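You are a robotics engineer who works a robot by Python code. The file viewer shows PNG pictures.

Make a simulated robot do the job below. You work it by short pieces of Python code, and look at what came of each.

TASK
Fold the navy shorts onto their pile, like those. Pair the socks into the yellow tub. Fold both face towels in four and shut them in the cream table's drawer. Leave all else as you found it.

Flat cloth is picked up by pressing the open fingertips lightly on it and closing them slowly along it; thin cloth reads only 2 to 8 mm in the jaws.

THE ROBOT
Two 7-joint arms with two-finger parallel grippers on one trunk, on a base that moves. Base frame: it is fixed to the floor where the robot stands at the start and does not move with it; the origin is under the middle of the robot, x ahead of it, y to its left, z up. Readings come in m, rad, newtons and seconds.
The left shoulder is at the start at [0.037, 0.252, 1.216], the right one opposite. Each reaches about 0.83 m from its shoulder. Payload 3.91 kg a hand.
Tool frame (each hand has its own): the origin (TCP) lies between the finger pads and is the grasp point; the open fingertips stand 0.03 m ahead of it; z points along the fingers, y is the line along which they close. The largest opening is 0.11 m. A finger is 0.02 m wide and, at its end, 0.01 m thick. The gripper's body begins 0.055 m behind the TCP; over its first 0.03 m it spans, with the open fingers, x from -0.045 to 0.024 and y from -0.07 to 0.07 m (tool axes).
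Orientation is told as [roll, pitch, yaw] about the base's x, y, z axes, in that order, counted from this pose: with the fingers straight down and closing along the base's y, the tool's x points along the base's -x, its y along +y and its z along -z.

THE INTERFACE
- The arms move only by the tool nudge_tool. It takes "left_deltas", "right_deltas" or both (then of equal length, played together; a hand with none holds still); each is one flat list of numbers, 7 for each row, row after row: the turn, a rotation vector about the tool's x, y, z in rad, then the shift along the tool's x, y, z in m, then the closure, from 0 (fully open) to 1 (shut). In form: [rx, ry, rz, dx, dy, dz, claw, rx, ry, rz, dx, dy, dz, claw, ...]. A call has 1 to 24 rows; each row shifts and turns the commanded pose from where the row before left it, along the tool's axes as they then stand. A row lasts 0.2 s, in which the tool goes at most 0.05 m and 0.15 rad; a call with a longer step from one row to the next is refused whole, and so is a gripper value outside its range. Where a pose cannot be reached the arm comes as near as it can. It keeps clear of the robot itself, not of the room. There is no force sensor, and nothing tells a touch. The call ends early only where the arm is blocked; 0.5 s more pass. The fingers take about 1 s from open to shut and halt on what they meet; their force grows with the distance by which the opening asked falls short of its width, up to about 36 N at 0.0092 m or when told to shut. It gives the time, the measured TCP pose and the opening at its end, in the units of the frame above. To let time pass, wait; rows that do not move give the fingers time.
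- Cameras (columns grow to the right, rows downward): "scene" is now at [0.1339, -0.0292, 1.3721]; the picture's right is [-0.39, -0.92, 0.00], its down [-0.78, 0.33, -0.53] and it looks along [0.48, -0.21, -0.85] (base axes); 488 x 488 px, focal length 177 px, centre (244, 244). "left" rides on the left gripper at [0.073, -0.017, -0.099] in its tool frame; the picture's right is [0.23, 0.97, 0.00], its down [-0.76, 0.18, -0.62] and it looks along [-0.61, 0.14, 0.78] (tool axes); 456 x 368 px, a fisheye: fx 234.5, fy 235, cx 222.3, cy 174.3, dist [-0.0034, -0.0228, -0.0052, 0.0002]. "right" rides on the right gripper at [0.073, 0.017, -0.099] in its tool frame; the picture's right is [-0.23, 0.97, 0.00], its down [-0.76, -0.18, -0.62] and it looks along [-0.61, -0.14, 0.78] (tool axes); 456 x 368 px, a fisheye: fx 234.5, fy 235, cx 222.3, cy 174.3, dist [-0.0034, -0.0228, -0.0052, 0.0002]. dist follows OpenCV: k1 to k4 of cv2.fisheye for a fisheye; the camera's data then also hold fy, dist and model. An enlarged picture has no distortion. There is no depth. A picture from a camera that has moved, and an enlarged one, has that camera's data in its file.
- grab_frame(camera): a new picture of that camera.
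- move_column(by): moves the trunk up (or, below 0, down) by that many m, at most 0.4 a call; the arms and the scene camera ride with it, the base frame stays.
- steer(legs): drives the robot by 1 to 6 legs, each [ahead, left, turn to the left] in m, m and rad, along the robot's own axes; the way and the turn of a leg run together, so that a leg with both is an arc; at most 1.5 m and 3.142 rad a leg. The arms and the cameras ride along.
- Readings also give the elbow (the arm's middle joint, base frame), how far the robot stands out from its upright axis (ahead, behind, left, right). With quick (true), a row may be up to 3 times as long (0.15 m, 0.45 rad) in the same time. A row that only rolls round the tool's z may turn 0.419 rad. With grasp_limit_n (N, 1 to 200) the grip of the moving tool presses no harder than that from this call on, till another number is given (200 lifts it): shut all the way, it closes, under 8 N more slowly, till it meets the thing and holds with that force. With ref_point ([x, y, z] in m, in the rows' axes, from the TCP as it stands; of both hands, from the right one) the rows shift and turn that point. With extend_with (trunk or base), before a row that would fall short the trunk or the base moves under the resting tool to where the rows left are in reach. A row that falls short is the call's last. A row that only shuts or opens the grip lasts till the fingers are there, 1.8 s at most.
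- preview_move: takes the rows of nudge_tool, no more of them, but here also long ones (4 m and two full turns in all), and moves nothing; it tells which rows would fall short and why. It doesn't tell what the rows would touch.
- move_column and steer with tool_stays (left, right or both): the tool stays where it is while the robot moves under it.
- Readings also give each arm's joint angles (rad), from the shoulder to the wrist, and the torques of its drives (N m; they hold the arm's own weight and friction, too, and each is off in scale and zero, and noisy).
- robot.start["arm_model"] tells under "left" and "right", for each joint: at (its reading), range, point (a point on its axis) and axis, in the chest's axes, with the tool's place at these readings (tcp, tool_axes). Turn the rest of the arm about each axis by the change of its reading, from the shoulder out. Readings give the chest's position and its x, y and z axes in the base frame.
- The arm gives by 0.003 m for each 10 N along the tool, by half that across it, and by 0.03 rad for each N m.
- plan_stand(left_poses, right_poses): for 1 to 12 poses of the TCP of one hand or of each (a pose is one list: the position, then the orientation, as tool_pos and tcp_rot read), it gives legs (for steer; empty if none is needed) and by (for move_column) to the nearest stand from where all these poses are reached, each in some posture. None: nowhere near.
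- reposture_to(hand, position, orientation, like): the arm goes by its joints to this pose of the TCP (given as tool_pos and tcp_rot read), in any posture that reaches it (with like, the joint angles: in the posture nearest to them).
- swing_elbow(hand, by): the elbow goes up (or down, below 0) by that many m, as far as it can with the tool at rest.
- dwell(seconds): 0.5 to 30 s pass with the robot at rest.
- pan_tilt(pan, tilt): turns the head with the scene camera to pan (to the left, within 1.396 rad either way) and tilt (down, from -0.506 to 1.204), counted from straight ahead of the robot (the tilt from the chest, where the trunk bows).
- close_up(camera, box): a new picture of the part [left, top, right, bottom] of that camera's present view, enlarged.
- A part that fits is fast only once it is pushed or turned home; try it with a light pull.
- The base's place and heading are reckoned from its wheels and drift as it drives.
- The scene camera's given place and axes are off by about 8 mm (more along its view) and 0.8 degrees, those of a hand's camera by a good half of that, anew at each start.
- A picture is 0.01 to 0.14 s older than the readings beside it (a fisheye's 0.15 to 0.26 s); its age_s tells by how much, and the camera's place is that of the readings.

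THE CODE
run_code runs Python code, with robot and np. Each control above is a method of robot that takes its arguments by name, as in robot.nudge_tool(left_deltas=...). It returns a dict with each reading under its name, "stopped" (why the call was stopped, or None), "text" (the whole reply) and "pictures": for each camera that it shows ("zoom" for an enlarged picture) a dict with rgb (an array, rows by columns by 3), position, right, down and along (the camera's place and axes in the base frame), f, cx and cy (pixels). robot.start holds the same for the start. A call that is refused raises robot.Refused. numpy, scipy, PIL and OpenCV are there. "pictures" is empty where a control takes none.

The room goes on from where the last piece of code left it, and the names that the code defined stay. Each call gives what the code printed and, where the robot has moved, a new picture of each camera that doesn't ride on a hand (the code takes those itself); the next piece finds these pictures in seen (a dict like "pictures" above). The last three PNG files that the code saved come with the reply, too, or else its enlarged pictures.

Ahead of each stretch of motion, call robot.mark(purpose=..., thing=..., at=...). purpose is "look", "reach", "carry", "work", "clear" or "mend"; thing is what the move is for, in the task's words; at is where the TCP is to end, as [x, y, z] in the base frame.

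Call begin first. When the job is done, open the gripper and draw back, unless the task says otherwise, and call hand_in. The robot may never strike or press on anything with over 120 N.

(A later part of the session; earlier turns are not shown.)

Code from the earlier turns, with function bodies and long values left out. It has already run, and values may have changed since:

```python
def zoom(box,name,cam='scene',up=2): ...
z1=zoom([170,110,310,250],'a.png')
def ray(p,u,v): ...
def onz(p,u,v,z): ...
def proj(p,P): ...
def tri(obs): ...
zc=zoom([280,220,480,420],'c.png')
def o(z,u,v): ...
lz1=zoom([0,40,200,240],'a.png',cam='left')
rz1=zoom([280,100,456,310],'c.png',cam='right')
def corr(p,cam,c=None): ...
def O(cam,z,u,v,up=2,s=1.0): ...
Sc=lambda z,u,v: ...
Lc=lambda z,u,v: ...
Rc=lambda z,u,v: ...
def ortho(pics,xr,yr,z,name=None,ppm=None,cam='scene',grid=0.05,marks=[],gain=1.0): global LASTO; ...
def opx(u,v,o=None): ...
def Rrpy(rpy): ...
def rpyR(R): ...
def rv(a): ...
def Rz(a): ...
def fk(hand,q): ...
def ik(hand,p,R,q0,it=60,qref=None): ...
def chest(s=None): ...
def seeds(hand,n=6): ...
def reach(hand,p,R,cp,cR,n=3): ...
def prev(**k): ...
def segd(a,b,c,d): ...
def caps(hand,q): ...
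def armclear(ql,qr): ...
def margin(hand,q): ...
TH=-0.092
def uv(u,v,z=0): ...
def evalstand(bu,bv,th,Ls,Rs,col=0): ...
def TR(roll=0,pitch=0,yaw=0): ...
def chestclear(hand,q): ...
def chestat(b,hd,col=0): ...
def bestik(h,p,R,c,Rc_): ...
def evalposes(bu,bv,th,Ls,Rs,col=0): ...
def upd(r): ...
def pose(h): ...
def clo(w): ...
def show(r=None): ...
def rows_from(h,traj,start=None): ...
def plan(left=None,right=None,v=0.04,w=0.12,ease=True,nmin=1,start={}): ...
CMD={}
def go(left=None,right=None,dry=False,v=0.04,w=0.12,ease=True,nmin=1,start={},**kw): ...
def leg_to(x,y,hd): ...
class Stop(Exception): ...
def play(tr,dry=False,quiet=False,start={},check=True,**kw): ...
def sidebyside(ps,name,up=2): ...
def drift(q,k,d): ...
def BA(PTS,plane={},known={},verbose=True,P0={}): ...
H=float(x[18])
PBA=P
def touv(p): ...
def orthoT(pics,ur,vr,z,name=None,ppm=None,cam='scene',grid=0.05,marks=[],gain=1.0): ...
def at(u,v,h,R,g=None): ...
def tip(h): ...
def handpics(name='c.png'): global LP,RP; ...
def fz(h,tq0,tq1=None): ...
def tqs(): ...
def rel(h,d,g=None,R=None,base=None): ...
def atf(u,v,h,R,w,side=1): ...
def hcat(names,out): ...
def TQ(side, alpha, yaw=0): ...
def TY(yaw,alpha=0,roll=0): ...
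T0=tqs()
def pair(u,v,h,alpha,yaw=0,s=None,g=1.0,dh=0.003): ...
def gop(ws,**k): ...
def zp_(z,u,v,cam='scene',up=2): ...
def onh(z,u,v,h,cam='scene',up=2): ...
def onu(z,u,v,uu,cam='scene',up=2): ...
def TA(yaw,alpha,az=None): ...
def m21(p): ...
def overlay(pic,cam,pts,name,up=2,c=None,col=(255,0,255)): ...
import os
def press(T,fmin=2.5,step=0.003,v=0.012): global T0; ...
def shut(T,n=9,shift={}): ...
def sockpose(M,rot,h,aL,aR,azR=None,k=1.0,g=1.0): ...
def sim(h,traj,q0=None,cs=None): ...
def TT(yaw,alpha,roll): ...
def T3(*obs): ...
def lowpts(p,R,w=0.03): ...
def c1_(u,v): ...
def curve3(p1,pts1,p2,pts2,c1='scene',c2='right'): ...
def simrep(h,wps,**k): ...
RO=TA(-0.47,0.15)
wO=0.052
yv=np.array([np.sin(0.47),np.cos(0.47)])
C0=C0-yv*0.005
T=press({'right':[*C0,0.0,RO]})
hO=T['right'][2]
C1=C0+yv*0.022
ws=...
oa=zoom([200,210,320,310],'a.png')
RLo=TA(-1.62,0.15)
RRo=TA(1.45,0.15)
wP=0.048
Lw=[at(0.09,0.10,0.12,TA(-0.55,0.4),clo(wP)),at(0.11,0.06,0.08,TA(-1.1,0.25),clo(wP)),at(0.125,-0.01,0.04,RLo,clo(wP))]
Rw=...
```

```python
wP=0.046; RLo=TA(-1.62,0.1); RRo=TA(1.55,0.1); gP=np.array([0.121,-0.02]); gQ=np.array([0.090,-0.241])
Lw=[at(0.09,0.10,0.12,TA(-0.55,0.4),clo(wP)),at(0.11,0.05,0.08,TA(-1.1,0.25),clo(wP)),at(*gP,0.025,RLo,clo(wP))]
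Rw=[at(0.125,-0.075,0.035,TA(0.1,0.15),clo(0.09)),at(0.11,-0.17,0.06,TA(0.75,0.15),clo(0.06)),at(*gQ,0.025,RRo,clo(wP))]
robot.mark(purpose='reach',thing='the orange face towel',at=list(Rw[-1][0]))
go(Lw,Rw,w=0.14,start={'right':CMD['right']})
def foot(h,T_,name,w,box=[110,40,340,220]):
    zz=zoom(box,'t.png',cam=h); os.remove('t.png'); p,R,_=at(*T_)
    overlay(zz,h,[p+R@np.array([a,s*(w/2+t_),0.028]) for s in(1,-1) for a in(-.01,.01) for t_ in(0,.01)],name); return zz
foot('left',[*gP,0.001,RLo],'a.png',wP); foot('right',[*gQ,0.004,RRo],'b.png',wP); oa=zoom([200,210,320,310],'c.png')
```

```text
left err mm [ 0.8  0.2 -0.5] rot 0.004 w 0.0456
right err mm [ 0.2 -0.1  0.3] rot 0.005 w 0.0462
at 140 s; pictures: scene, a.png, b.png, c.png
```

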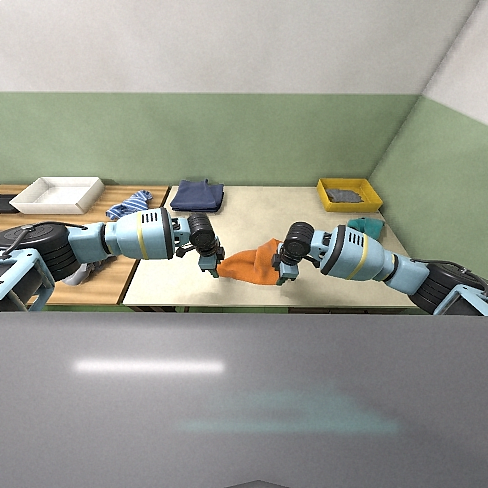

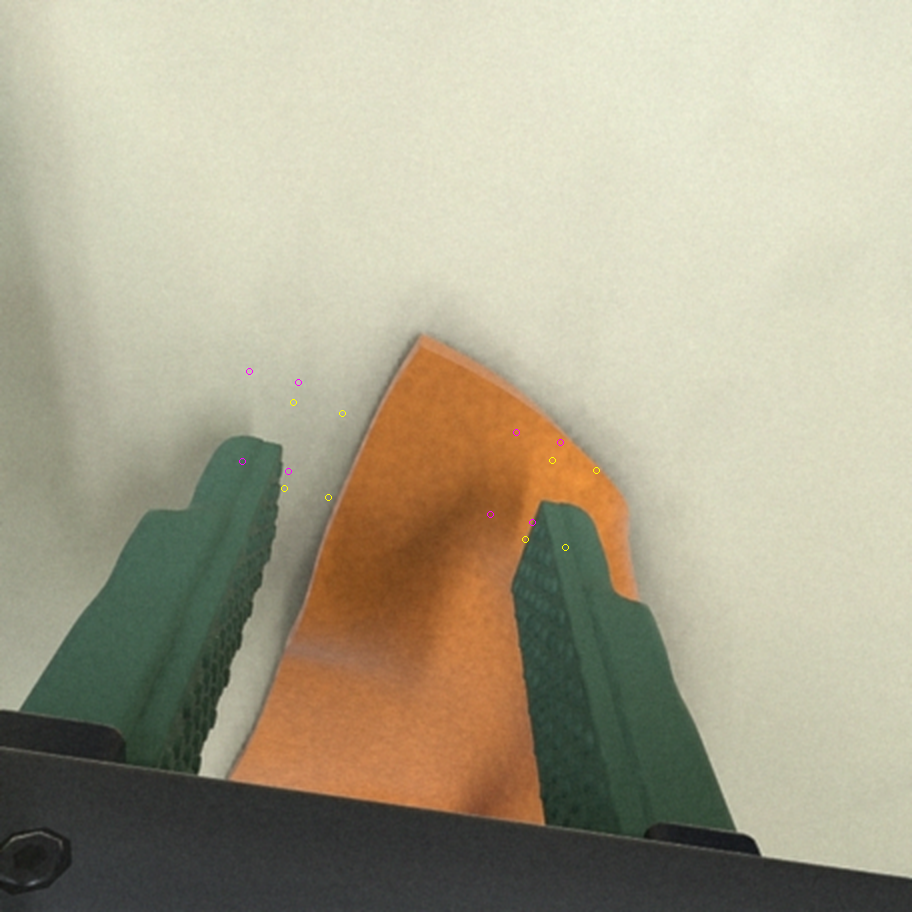

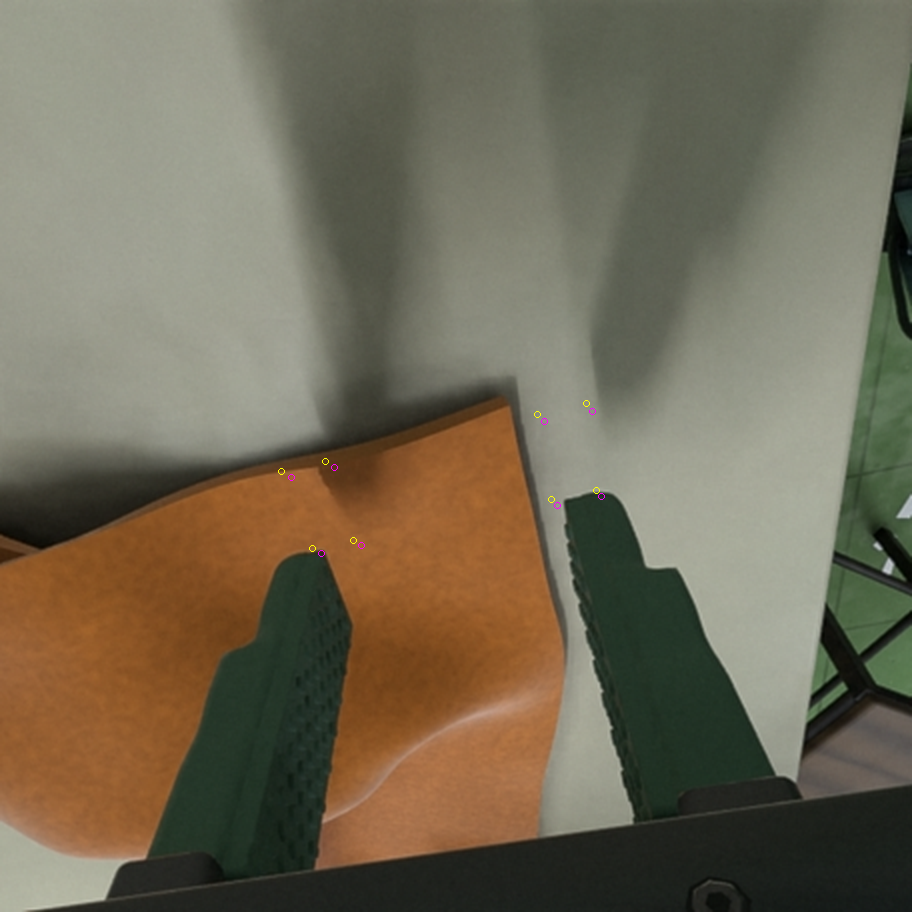

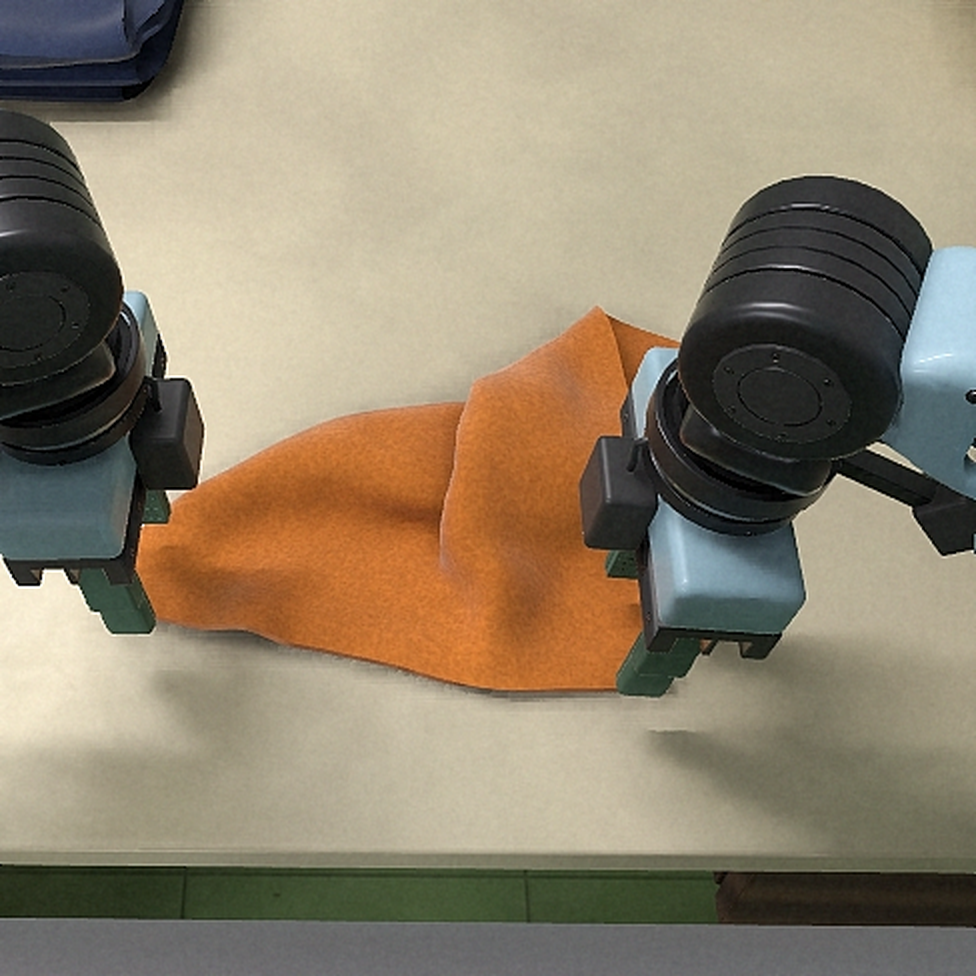

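```python
def FW(R,a): return Rz(TH)@rv([0,-a,0])@Rz(-TH)@R
gP=np.array([0.126,-0.019]); gQ=np.array([0.0895,-0.241])
T=press({'left':[*gP,-0.004,FW(RLo,0.05)],'right':[*gQ,-0.001,FW(RRo,0.05)]})
robot.mark(purpose='work',thing='the orange face towel',at=list(at(*T['right'])[0]))
W={}
for h,s in(('left',1),('right',-1)):
    a=T[h]; W[h]=[at(a[0]+0.019,a[1],a[2],a[3],1.0)]
go(**W,nmin=8,ease=False,start=dict(CMD)); handpics()
```

```text
left h -0.004 lag 0.0006 F [-0.3  0.4  1.6]
right h -0.001 lag 0.0002 F [-0.1 -1.   2.9]
left h -0.007 lag 0.0026 F [0.3 0.9 4.6]
right h -0.004 lag 0.0018 F [-0.4 -0.9  5.9]
left err mm [-1.7 -0.8  3. ] rot 0.011 w 0.004
right err mm [-1.   0.3  2.8] rot 0.004 w 0.0084
at 143 s; pictures: scene, c.png
```

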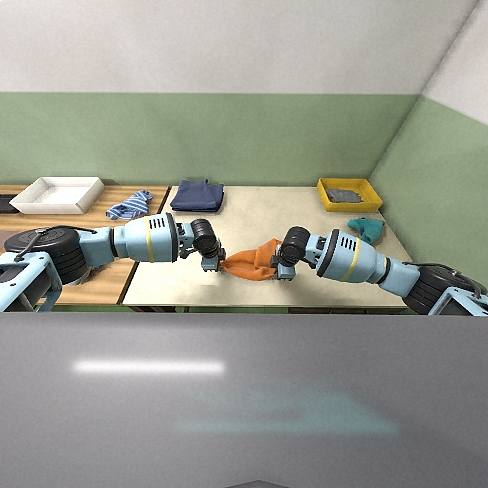

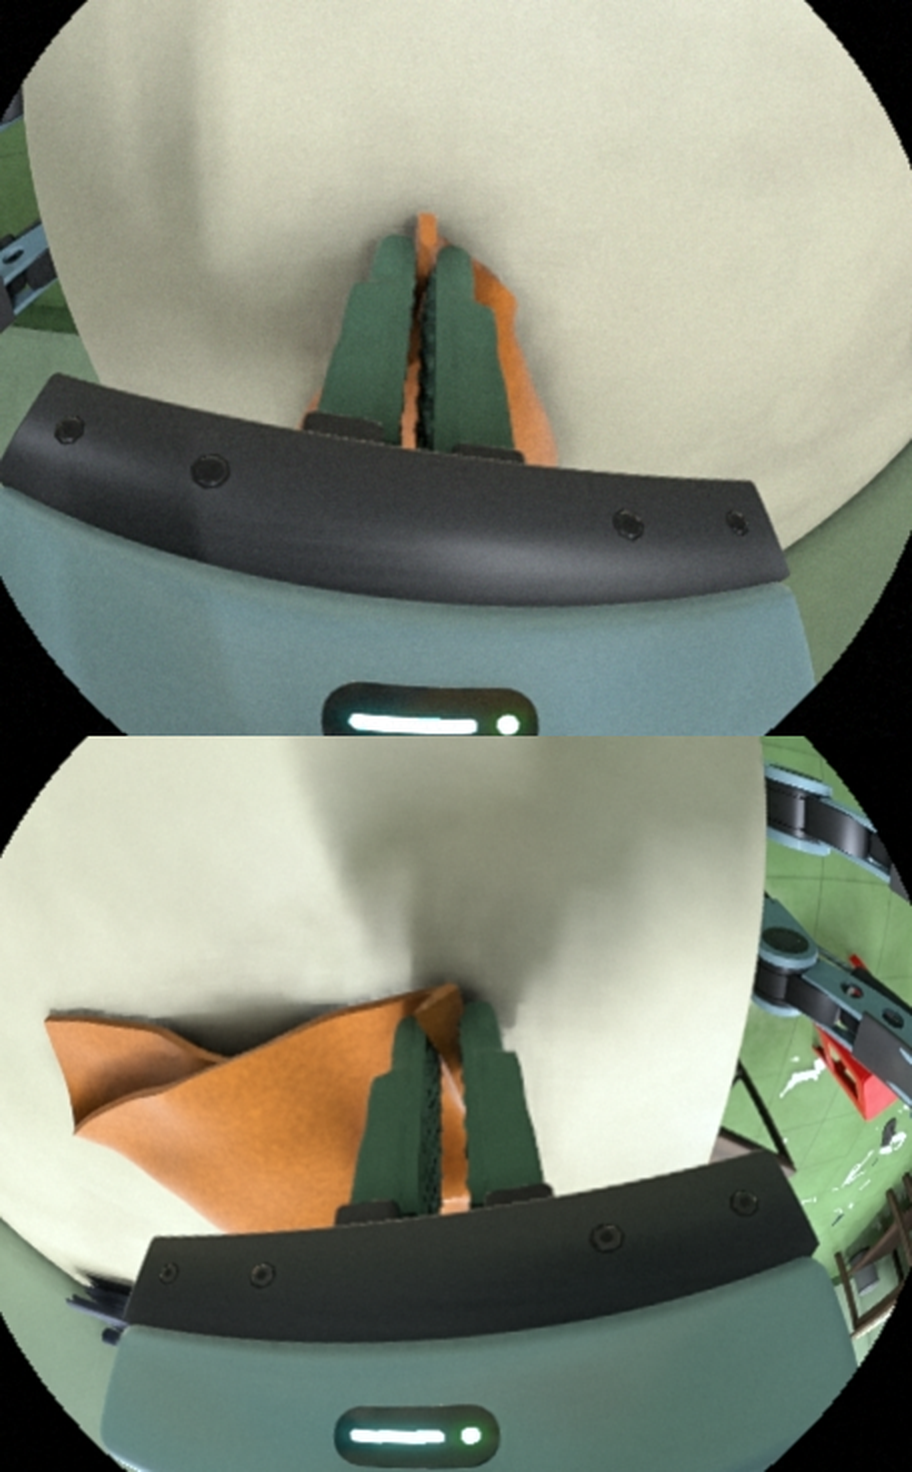

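```python
sep=0.228; INW=0.1
def tw(u,v,h,alpha,yaw=0,s=None,g=1.0,dh=0.003,inw=None,du=0):
    s=s or sep; d=np.array([-np.sin(yaw),np.cos(yaw)])*s/2; iw=INW if inw is None else inw
    Rl=Rz(TH+yaw)@rv([0,-alpha,0])@Rz(-TH)@TA(-np.pi/2,iw); Rr=Rz(TH+yaw)@rv([0,-alpha,0])@Rz(-TH)@TA(np.pi/2,iw)
    return at(u+d[0]+du/2,v+d[1],h-dh/2,Rl,g),at(u-d[0]-du/2,v-d[1],h+dh/2,Rr,g)
vm=-0.13
ws=[tw(0.127,vm,0.06,0.1,-0.12,s=0.226),tw(0.14,vm,0.17,0.4,-0.04),tw(0.14,vm,0.3,0.7)]
r=gop(ws,dry=True,start=dict(CMD))
robot.mark(purpose='work',thing='the orange face towel',at=list(ws[-1][1][0]))
gop(ws,start=dict(CMD)); show(); handpics(); oa=zoom([160,170,330,320],'a.png')
```

```text
9 rows: every row is in reach
left err mm [-1.3  0.7  0.5] rot 0.003 w 0.004
right err mm [1.6 0.7 0. ] rot 0.008 w 0.0043
t 145.3 stop None base [0.2188, 0.2584, -0.111] chest [0.2346, 0.2554, 1.2221]
  left [0.6799, 0.3207, 1.1067] [0.703, -0.075, -1.73] w 0.004 q [1.93, 0.686, -1.513, 2.292, 0.97, -1.541, 0.017] tq [15.21, -1.03, 6.04, -1.3, -0.88, -0.22, 0.14]
  right [0.6613, 0.0877, 1.1092] [-0.695, -0.075, 1.545] w 0.0043 q [1.609, 0.648, -1.155, 2.267, 0.88, -1.716, -0.222] tq [14.51, 0.76, 9.33, 0.81, -0.96, 0.21, -0.02]
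at 147 s; pictures: scene, c.png, a.png
```

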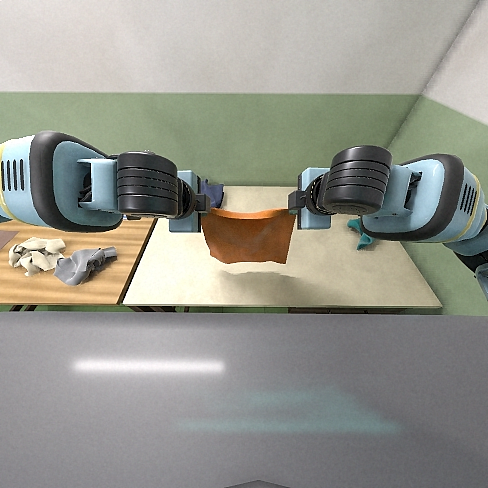

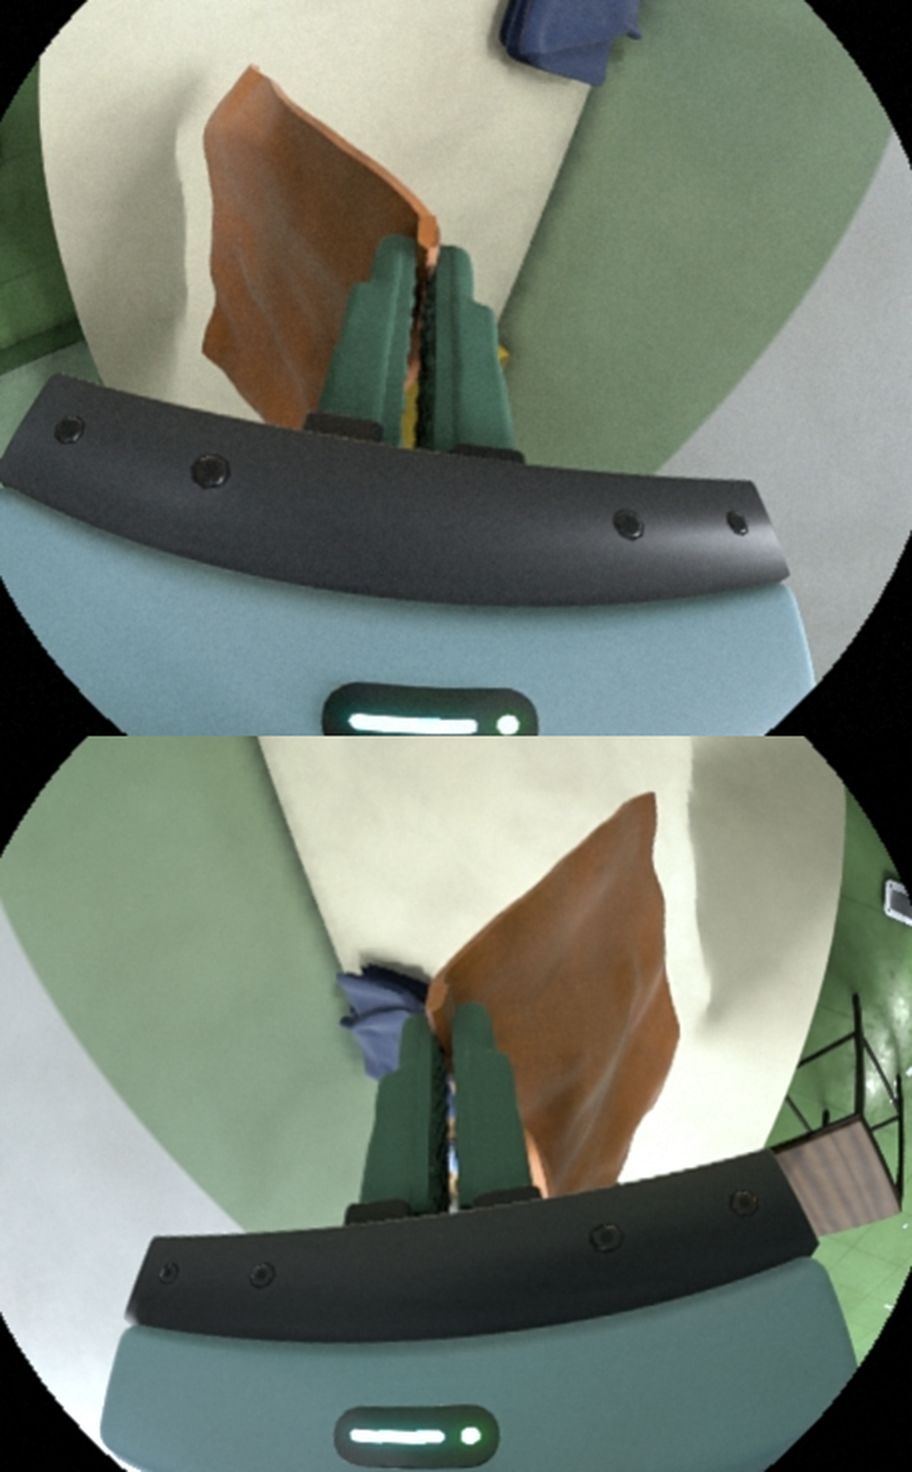

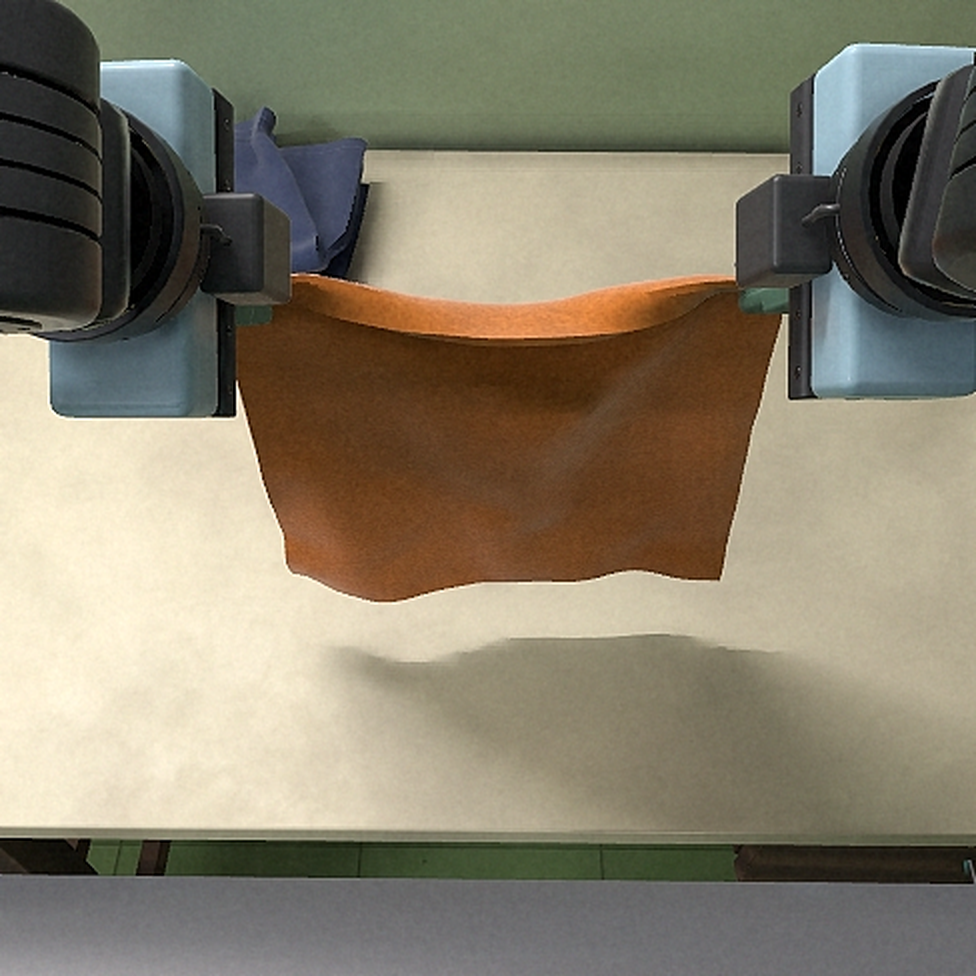

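```python
print('BL',T3(zp_(oa,288,571),zp_(LP,251,67,'left')),'BR',T3(zp_(oa,720,579),zp_(LP,203,351,'left'),zp_(RP,654,793-736,'right')))
print(tip('left'),tip('right'))
zl=zoom([170,80,270,200],'a.png',cam='left'); zr=zoom([170,100,270,220],'b.png',cam='right')
for h,zz,nm in(('left',zl,'a.png'),('right',zr,'b.png')):
    p,R=pose(h); overlay(zz,h,[p+R@np.array([a,0,z_]) for a in(.01,.02) for z_ in(0.03,0.02,0.01,0,-0.01)],nm)
```

```text
BL (array([ 0.155, -0.001,  0.066]), array([0.0074, 0.0074])) BR (array([ 0.129, -0.267,  0.069]), array([0.0075, 0.021 , 0.0137]))
[ 0.13864226 -0.01542788  0.29904866] [ 0.14134562 -0.24314412  0.30139466]
at 148 s; pictures: a.png, b.png
```

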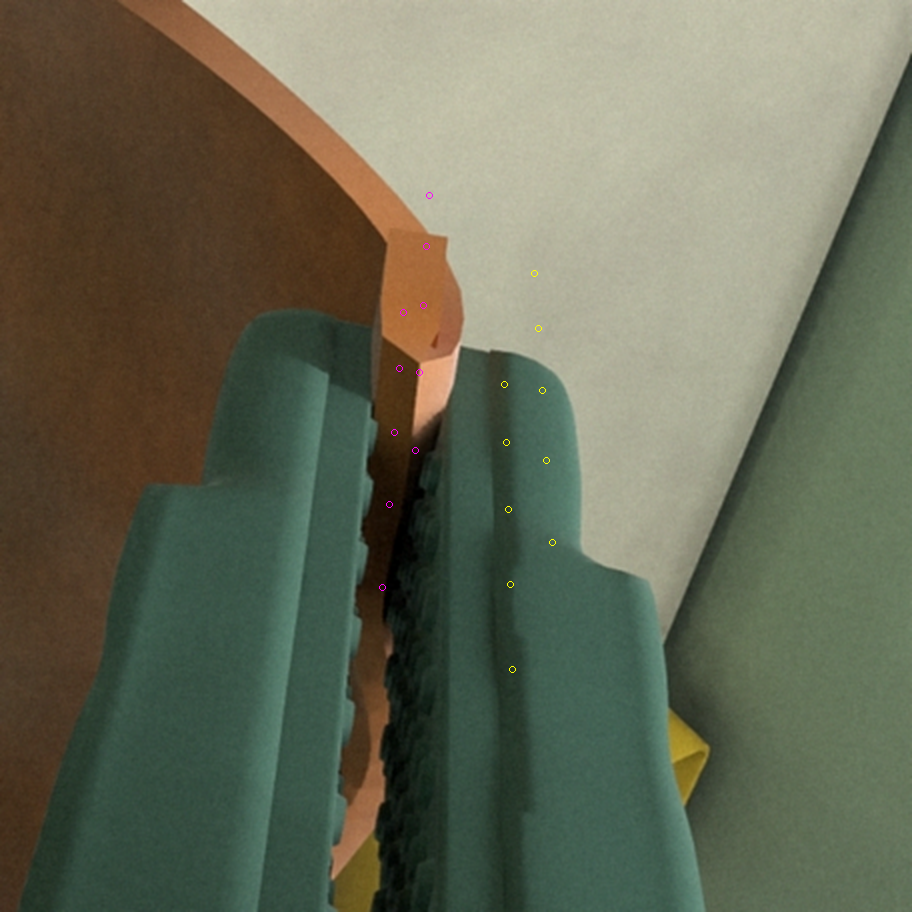

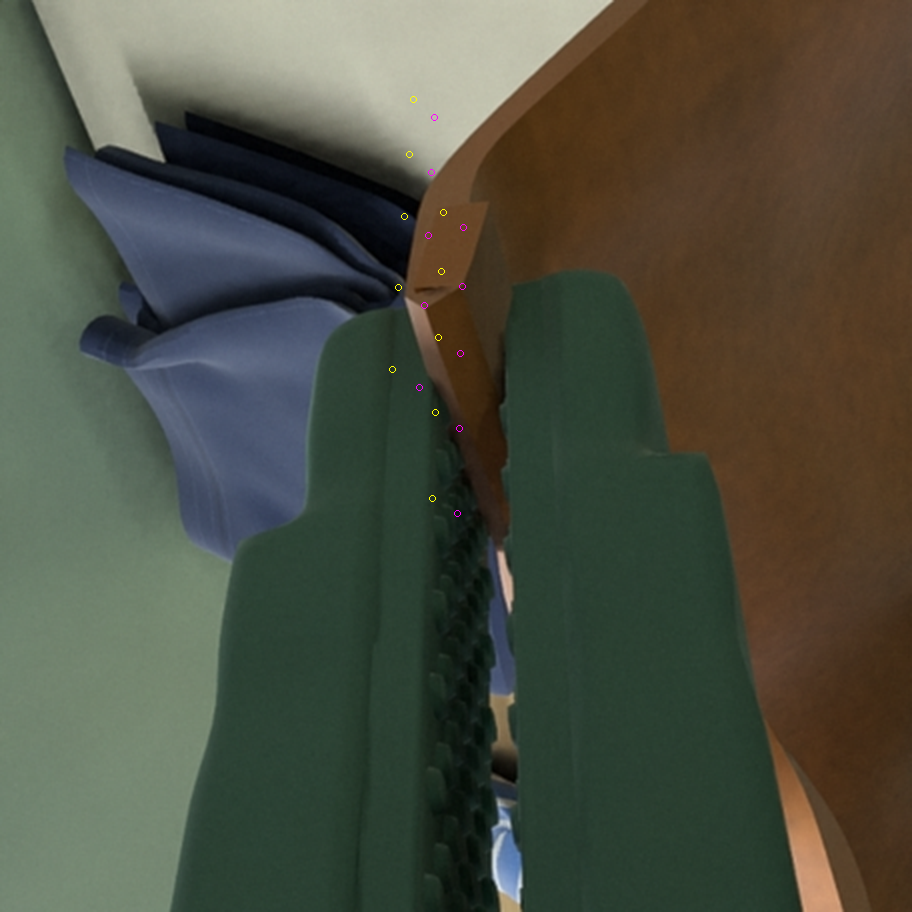

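```python
ws=[tw(0.10,vm,0.255,0.65),tw(0.10,vm,0.235,0.65),tw(0.13,vm,0.222,0.65),tw(0.165,vm,0.2,0.65),tw(0.21,vm,0.16,0.65),tw(0.262,vm,0.108,0.65)]
robot.mark(purpose='work',thing='the orange face towel',at=list(ws[-1][1][0]))
gop(ws,v=0.022); show(); handpics(); oa=zoom([190,200,320,310],'a.png')
orthoT([oa],(0.03,0.33),(-0.33,0.07),H+0.004,'b.png',ppm=2400,grid=0.025);
```

```text
left err mm [ 0.6 -0.3  0.1] rot 0.005 w 0.004
right err mm [ 1.1 -0.8  0.6] rot 0.004 w 0.0043
t 151.7 stop None base [0.2188, 0.2584, -0.111] chest [0.2345, 0.2554, 1.2221]
  left [0.8044, 0.3084, 0.9152] [0.656, -0.082, -1.722] w 0.004 q [1.628, 0.548, -1.707, 1.703, 0.679, -1.077, -0.147] tq [18.44, -0.6, 6.87, 0.23, -0.49, 0.01, 0.03]
  right [0.7835, 0.0749, 0.9187] [-0.653, -0.079, 1.543] w 0.0043 q [1.382, 0.546, -1.358, 1.688, 0.609, -1.183, -0.421] tq [17.02, 0.97, 10.17, 3.15, -0.77, 0.51, -0.05]
at 152 s; pictures: scene, c.png, a.png, b.png
```

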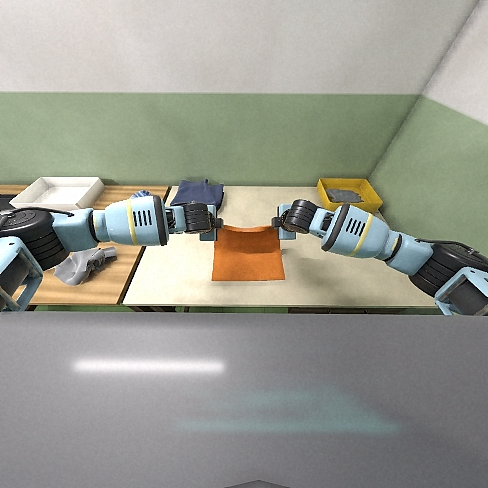

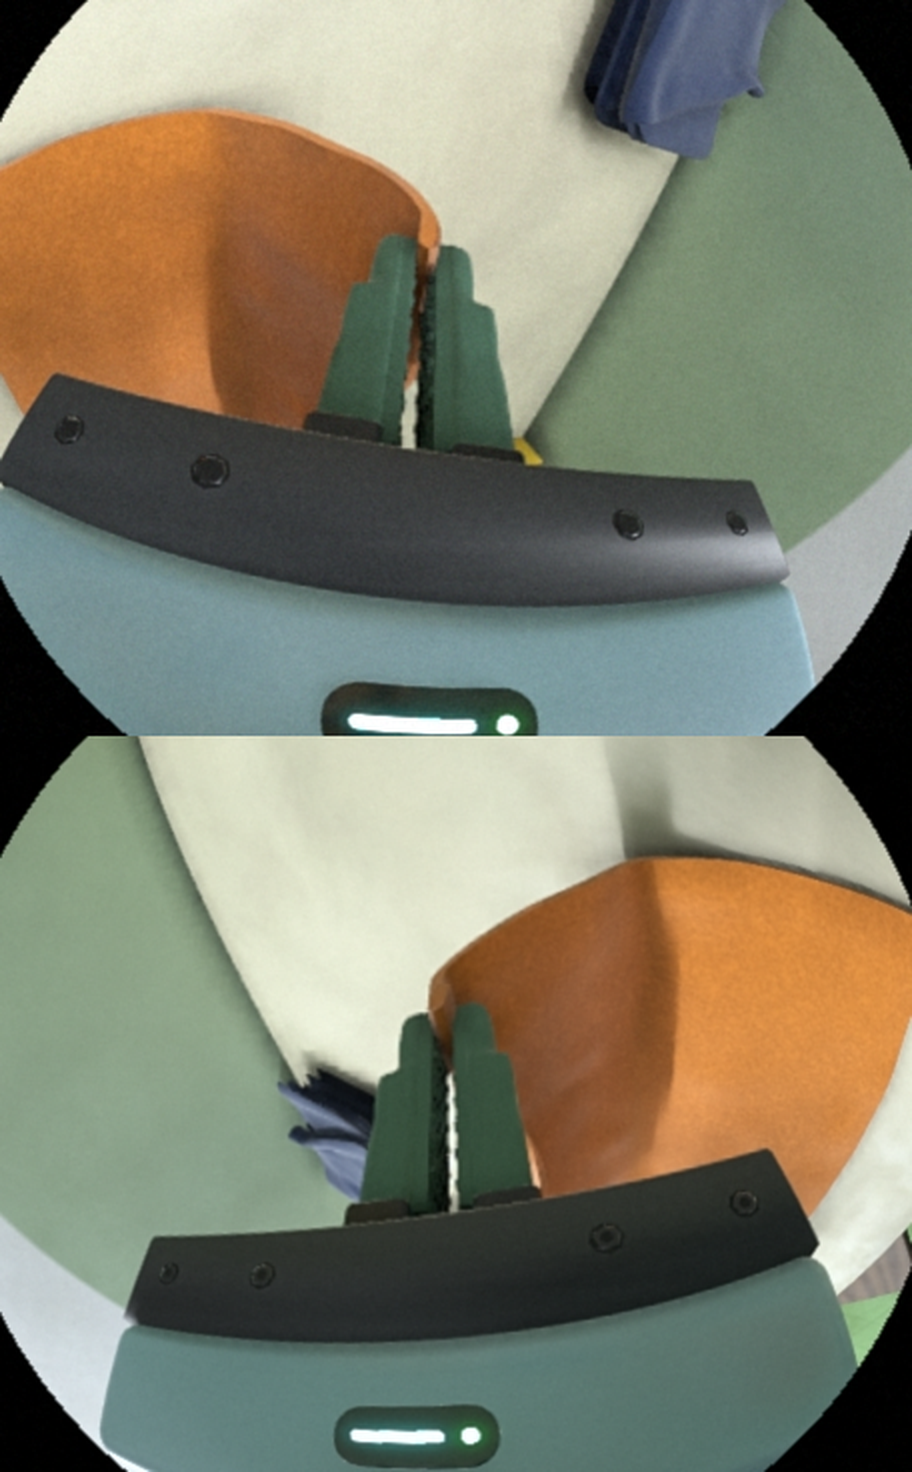

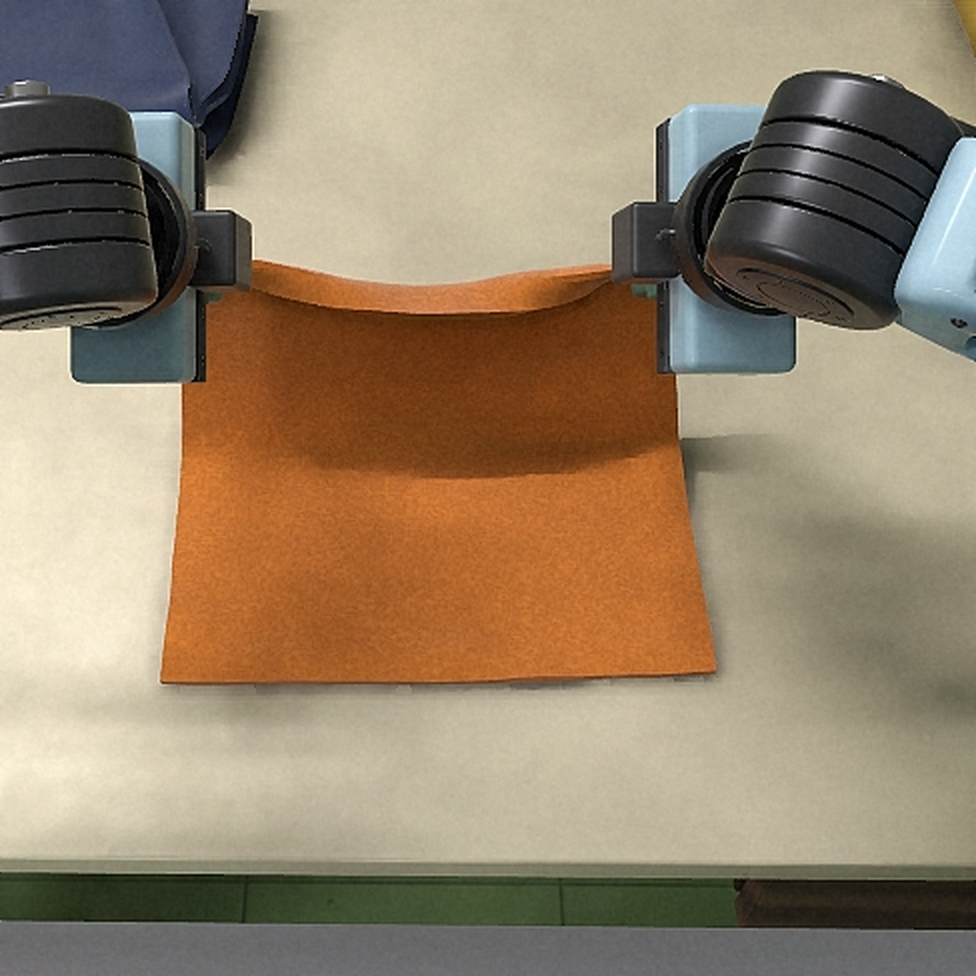

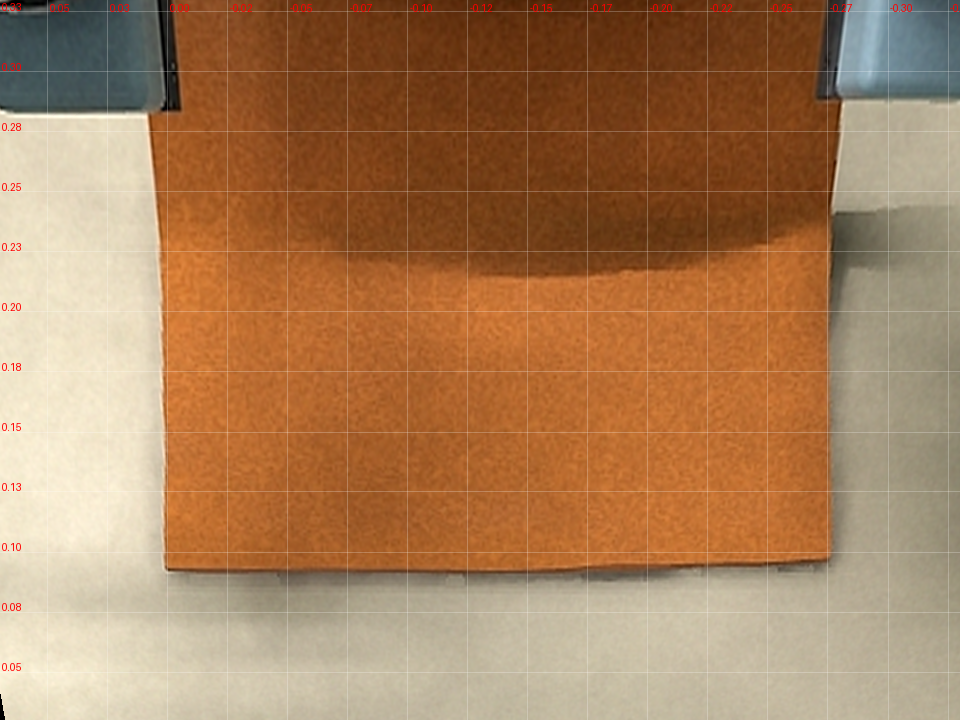

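```python
vm=-0.138; sep=0.239
ws=[tw(0.22,vm,0.10,0.6),tw(0.17,vm,0.058,0.45),tw(0.127,vm,0.018,0.25,du=-0.003)]
robot.mark(purpose='work',thing='the orange face towel',at=list(ws[-1][1][0]))
gop(ws,v=0.022); handpics(); oa=zoom([190,200,320,310],'a.png')
```

```text
left err mm [-0.2  0.1  0.4] rot 0.005 w 0.004
right err mm [-0.6  0.8 -1.1] rot 0.007 w 0.0043
at 154 s; pictures: scene, c.png, a.png
```

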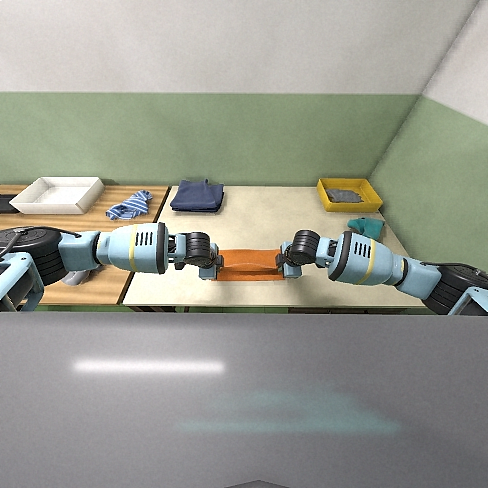

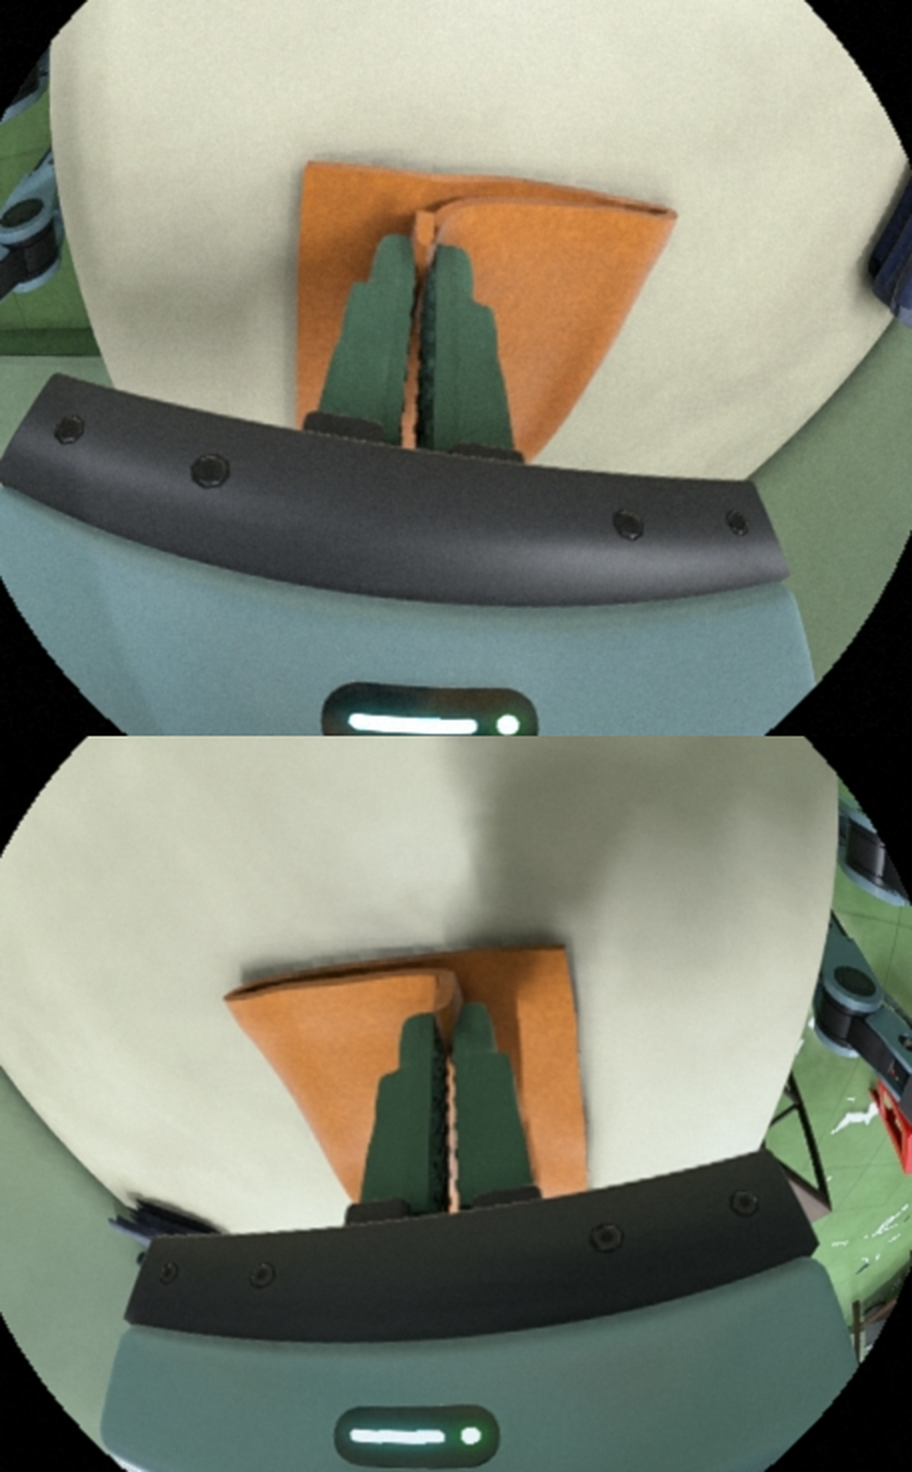

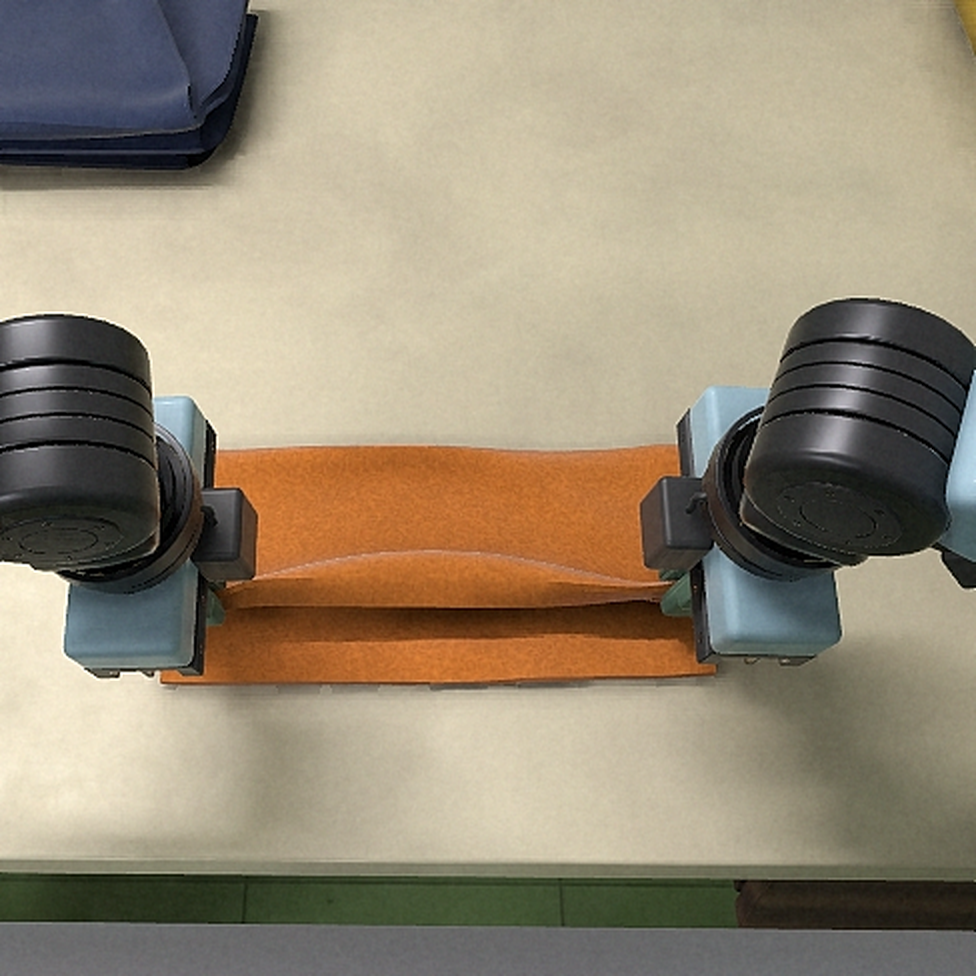

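```python
ws=[tw(0.104,vm,0.021,0.25,du=-0.003,g=clo(0.046))]
robot.mark(purpose='clear',thing='the orange face towel',at=list(ws[-1][1][0]))
gop(ws,nmin=4,ease=False); handpics(); oa=zoom([190,200,320,310],'a.png')
```

```text
left err mm [ 0.5 -1.1 -0.4] rot 0.004 w 0.0462
right err mm [ 0.4 -0.   0.7] rot 0.007 w 0.0465
at 155 s; pictures: scene, c.png, a.png
```

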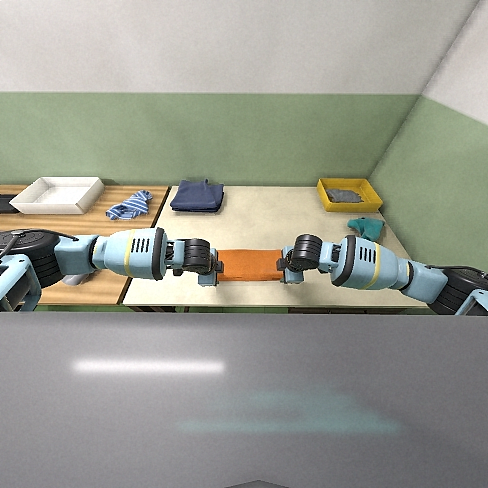

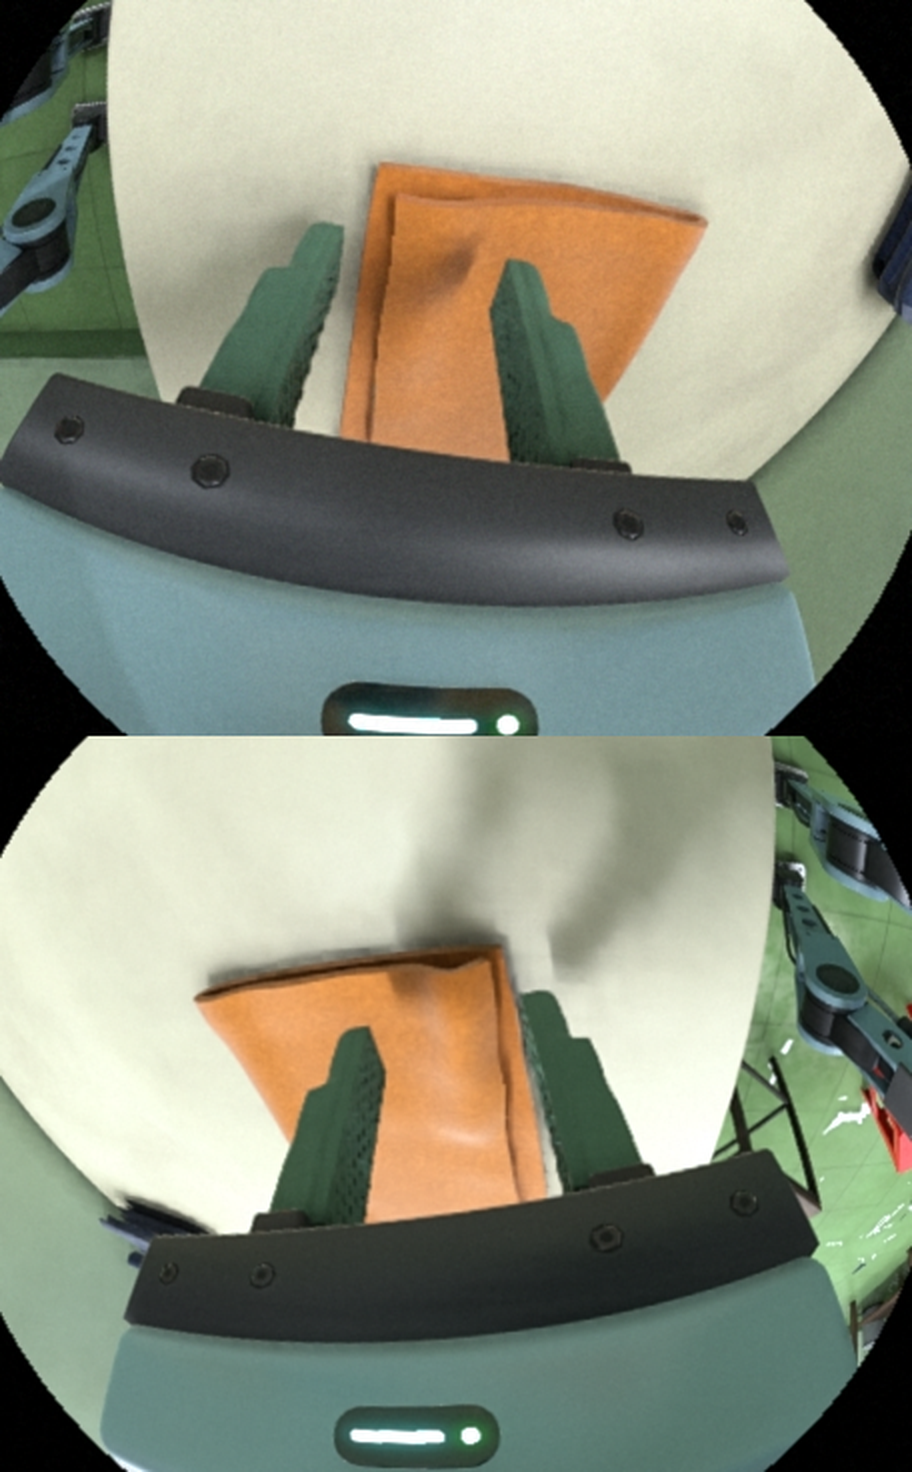

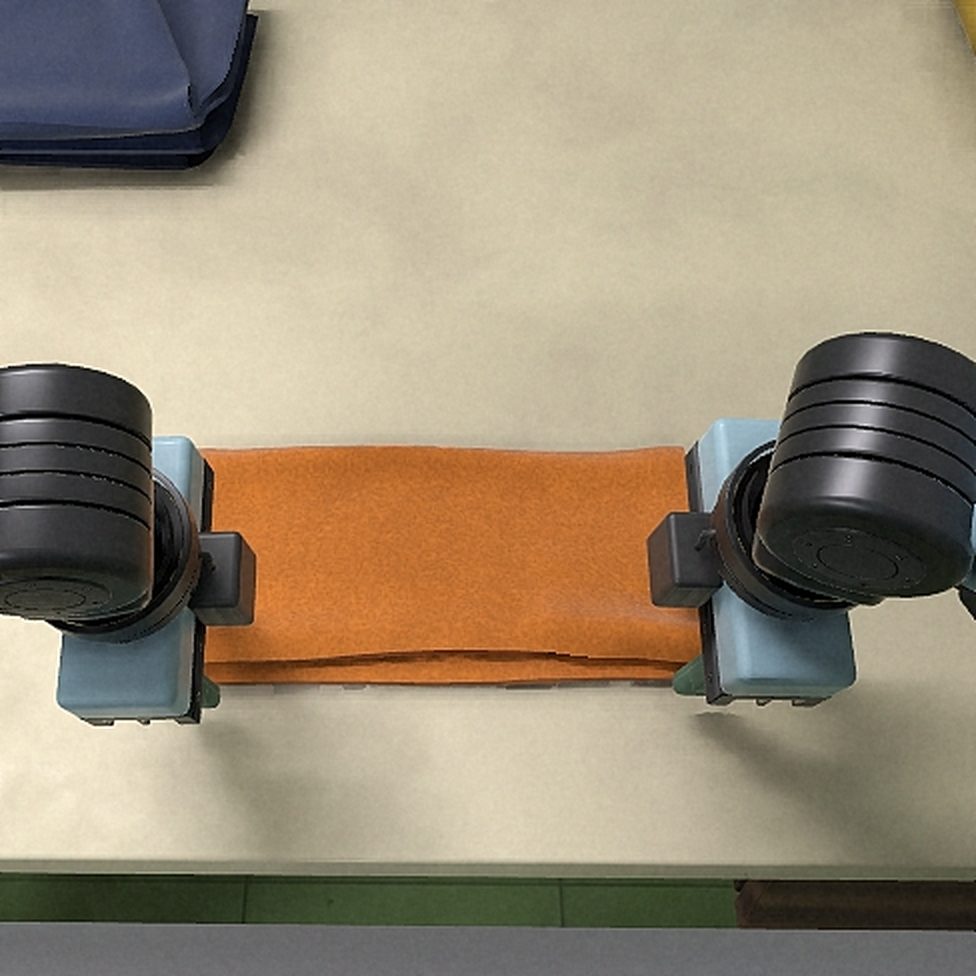

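```python
print('left bend',T3(zp_(z1,394,968),zp_(zc,207,682),zp_(lz1,514,610,'left'),zp_(rz1,578,154,'right')))
print('right bend',T3(zp_(z1,606,926),zp_(zc,418,803),zp_(lz1,328,561,'left')))
print('drawer BL',touv(PBA['drawerBL']),PBA['drawerBL'][2]-H, 'top',onu(zc,42,520,0.014),'right bottom',onu(rz1,165,188,0.014,'right'))
print('table edge now',onh(oa,100,860,0),onh(oa,900,866,0))
def TD(alpha,side=-1,yaw=0): return TQ(side,alpha,yaw)
uB,vB,hB=-0.024,-0.513,-0.08
for side in(-1,1):
  for al in(1.0,1.15):
    R=TD(al,side); dz=R[:,2]; tz=Rz(-TH)@dz
    f=lambda u,back=0: at(u+tz[0]*(0.016-back),vB,hB+tz[2]*(0.016-back),R,clo(0.04))
    print(side,al); simrep('right',[tw(0.09,vm,0.07,0.4)[1],at(-0.03,-0.42,0.06,TD(0.8,side)),f(uB,0.07),f(uB),f(uB-0.12),f(uB-0.24)])
```

```text
left bend (array([-0.021, -0.444, -0.08 ]), array([0.0079, 0.0022, 0.0076, 0.0012]))
right bend (array([-0.02 , -0.583, -0.083]), array([0.001 , 0.0019, 0.0015]))
drawer BL [ 0.01141751 -0.30370886] -0.13450914346084142 top [ 0.014  -0.3014 -0.0485] right bottom [ 0.014  -0.73   -0.1407]
table edge now [0.0062 0.0198 0.    ] [ 0.0009 -0.3466  0.    ]
-1 1.0
right max err 0.0139 min margin 0.03 wall room (elbow, forearm, wrist, hand) [0.04  0.149 0.241 0.201] elbow end [-0.326 -0.666  0.275] [ 0.26  1.17 -1.91  1.8  -1.35 -1.46  0.95]
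-1 1.15
right max err 0.014 min margin 0.03 wall room (elbow, forearm, wrist, hand) [0.042 0.154 0.241 0.201] elbow end [-0.334 -0.652  0.253] [ 0.22  1.09 -1.9   1.67 -1.43 -1.6   1.01]
1 1.0
right max err 0.0126 min margin 0.03 wall room (elbow, forearm, wrist, hand) [0.078 0.19  0.241 0.231] elbow end [-0.588 -0.368  0.255] [-0.8  -0.03  0.48  1.8  -0.93  0.56  2.64]
1 1.15
right max err 0.0117 min margin 0.03 wall room (elbow, forearm, wrist, hand) [0.083 0.202 0.241 0.231] elbow end [-0.568 -0.338  0.229] [-0.7  -0.13  0.6   1.67 -0.86  0.8   2.5 ]
at 155 s; pictures: none, as the robot has not moved
```

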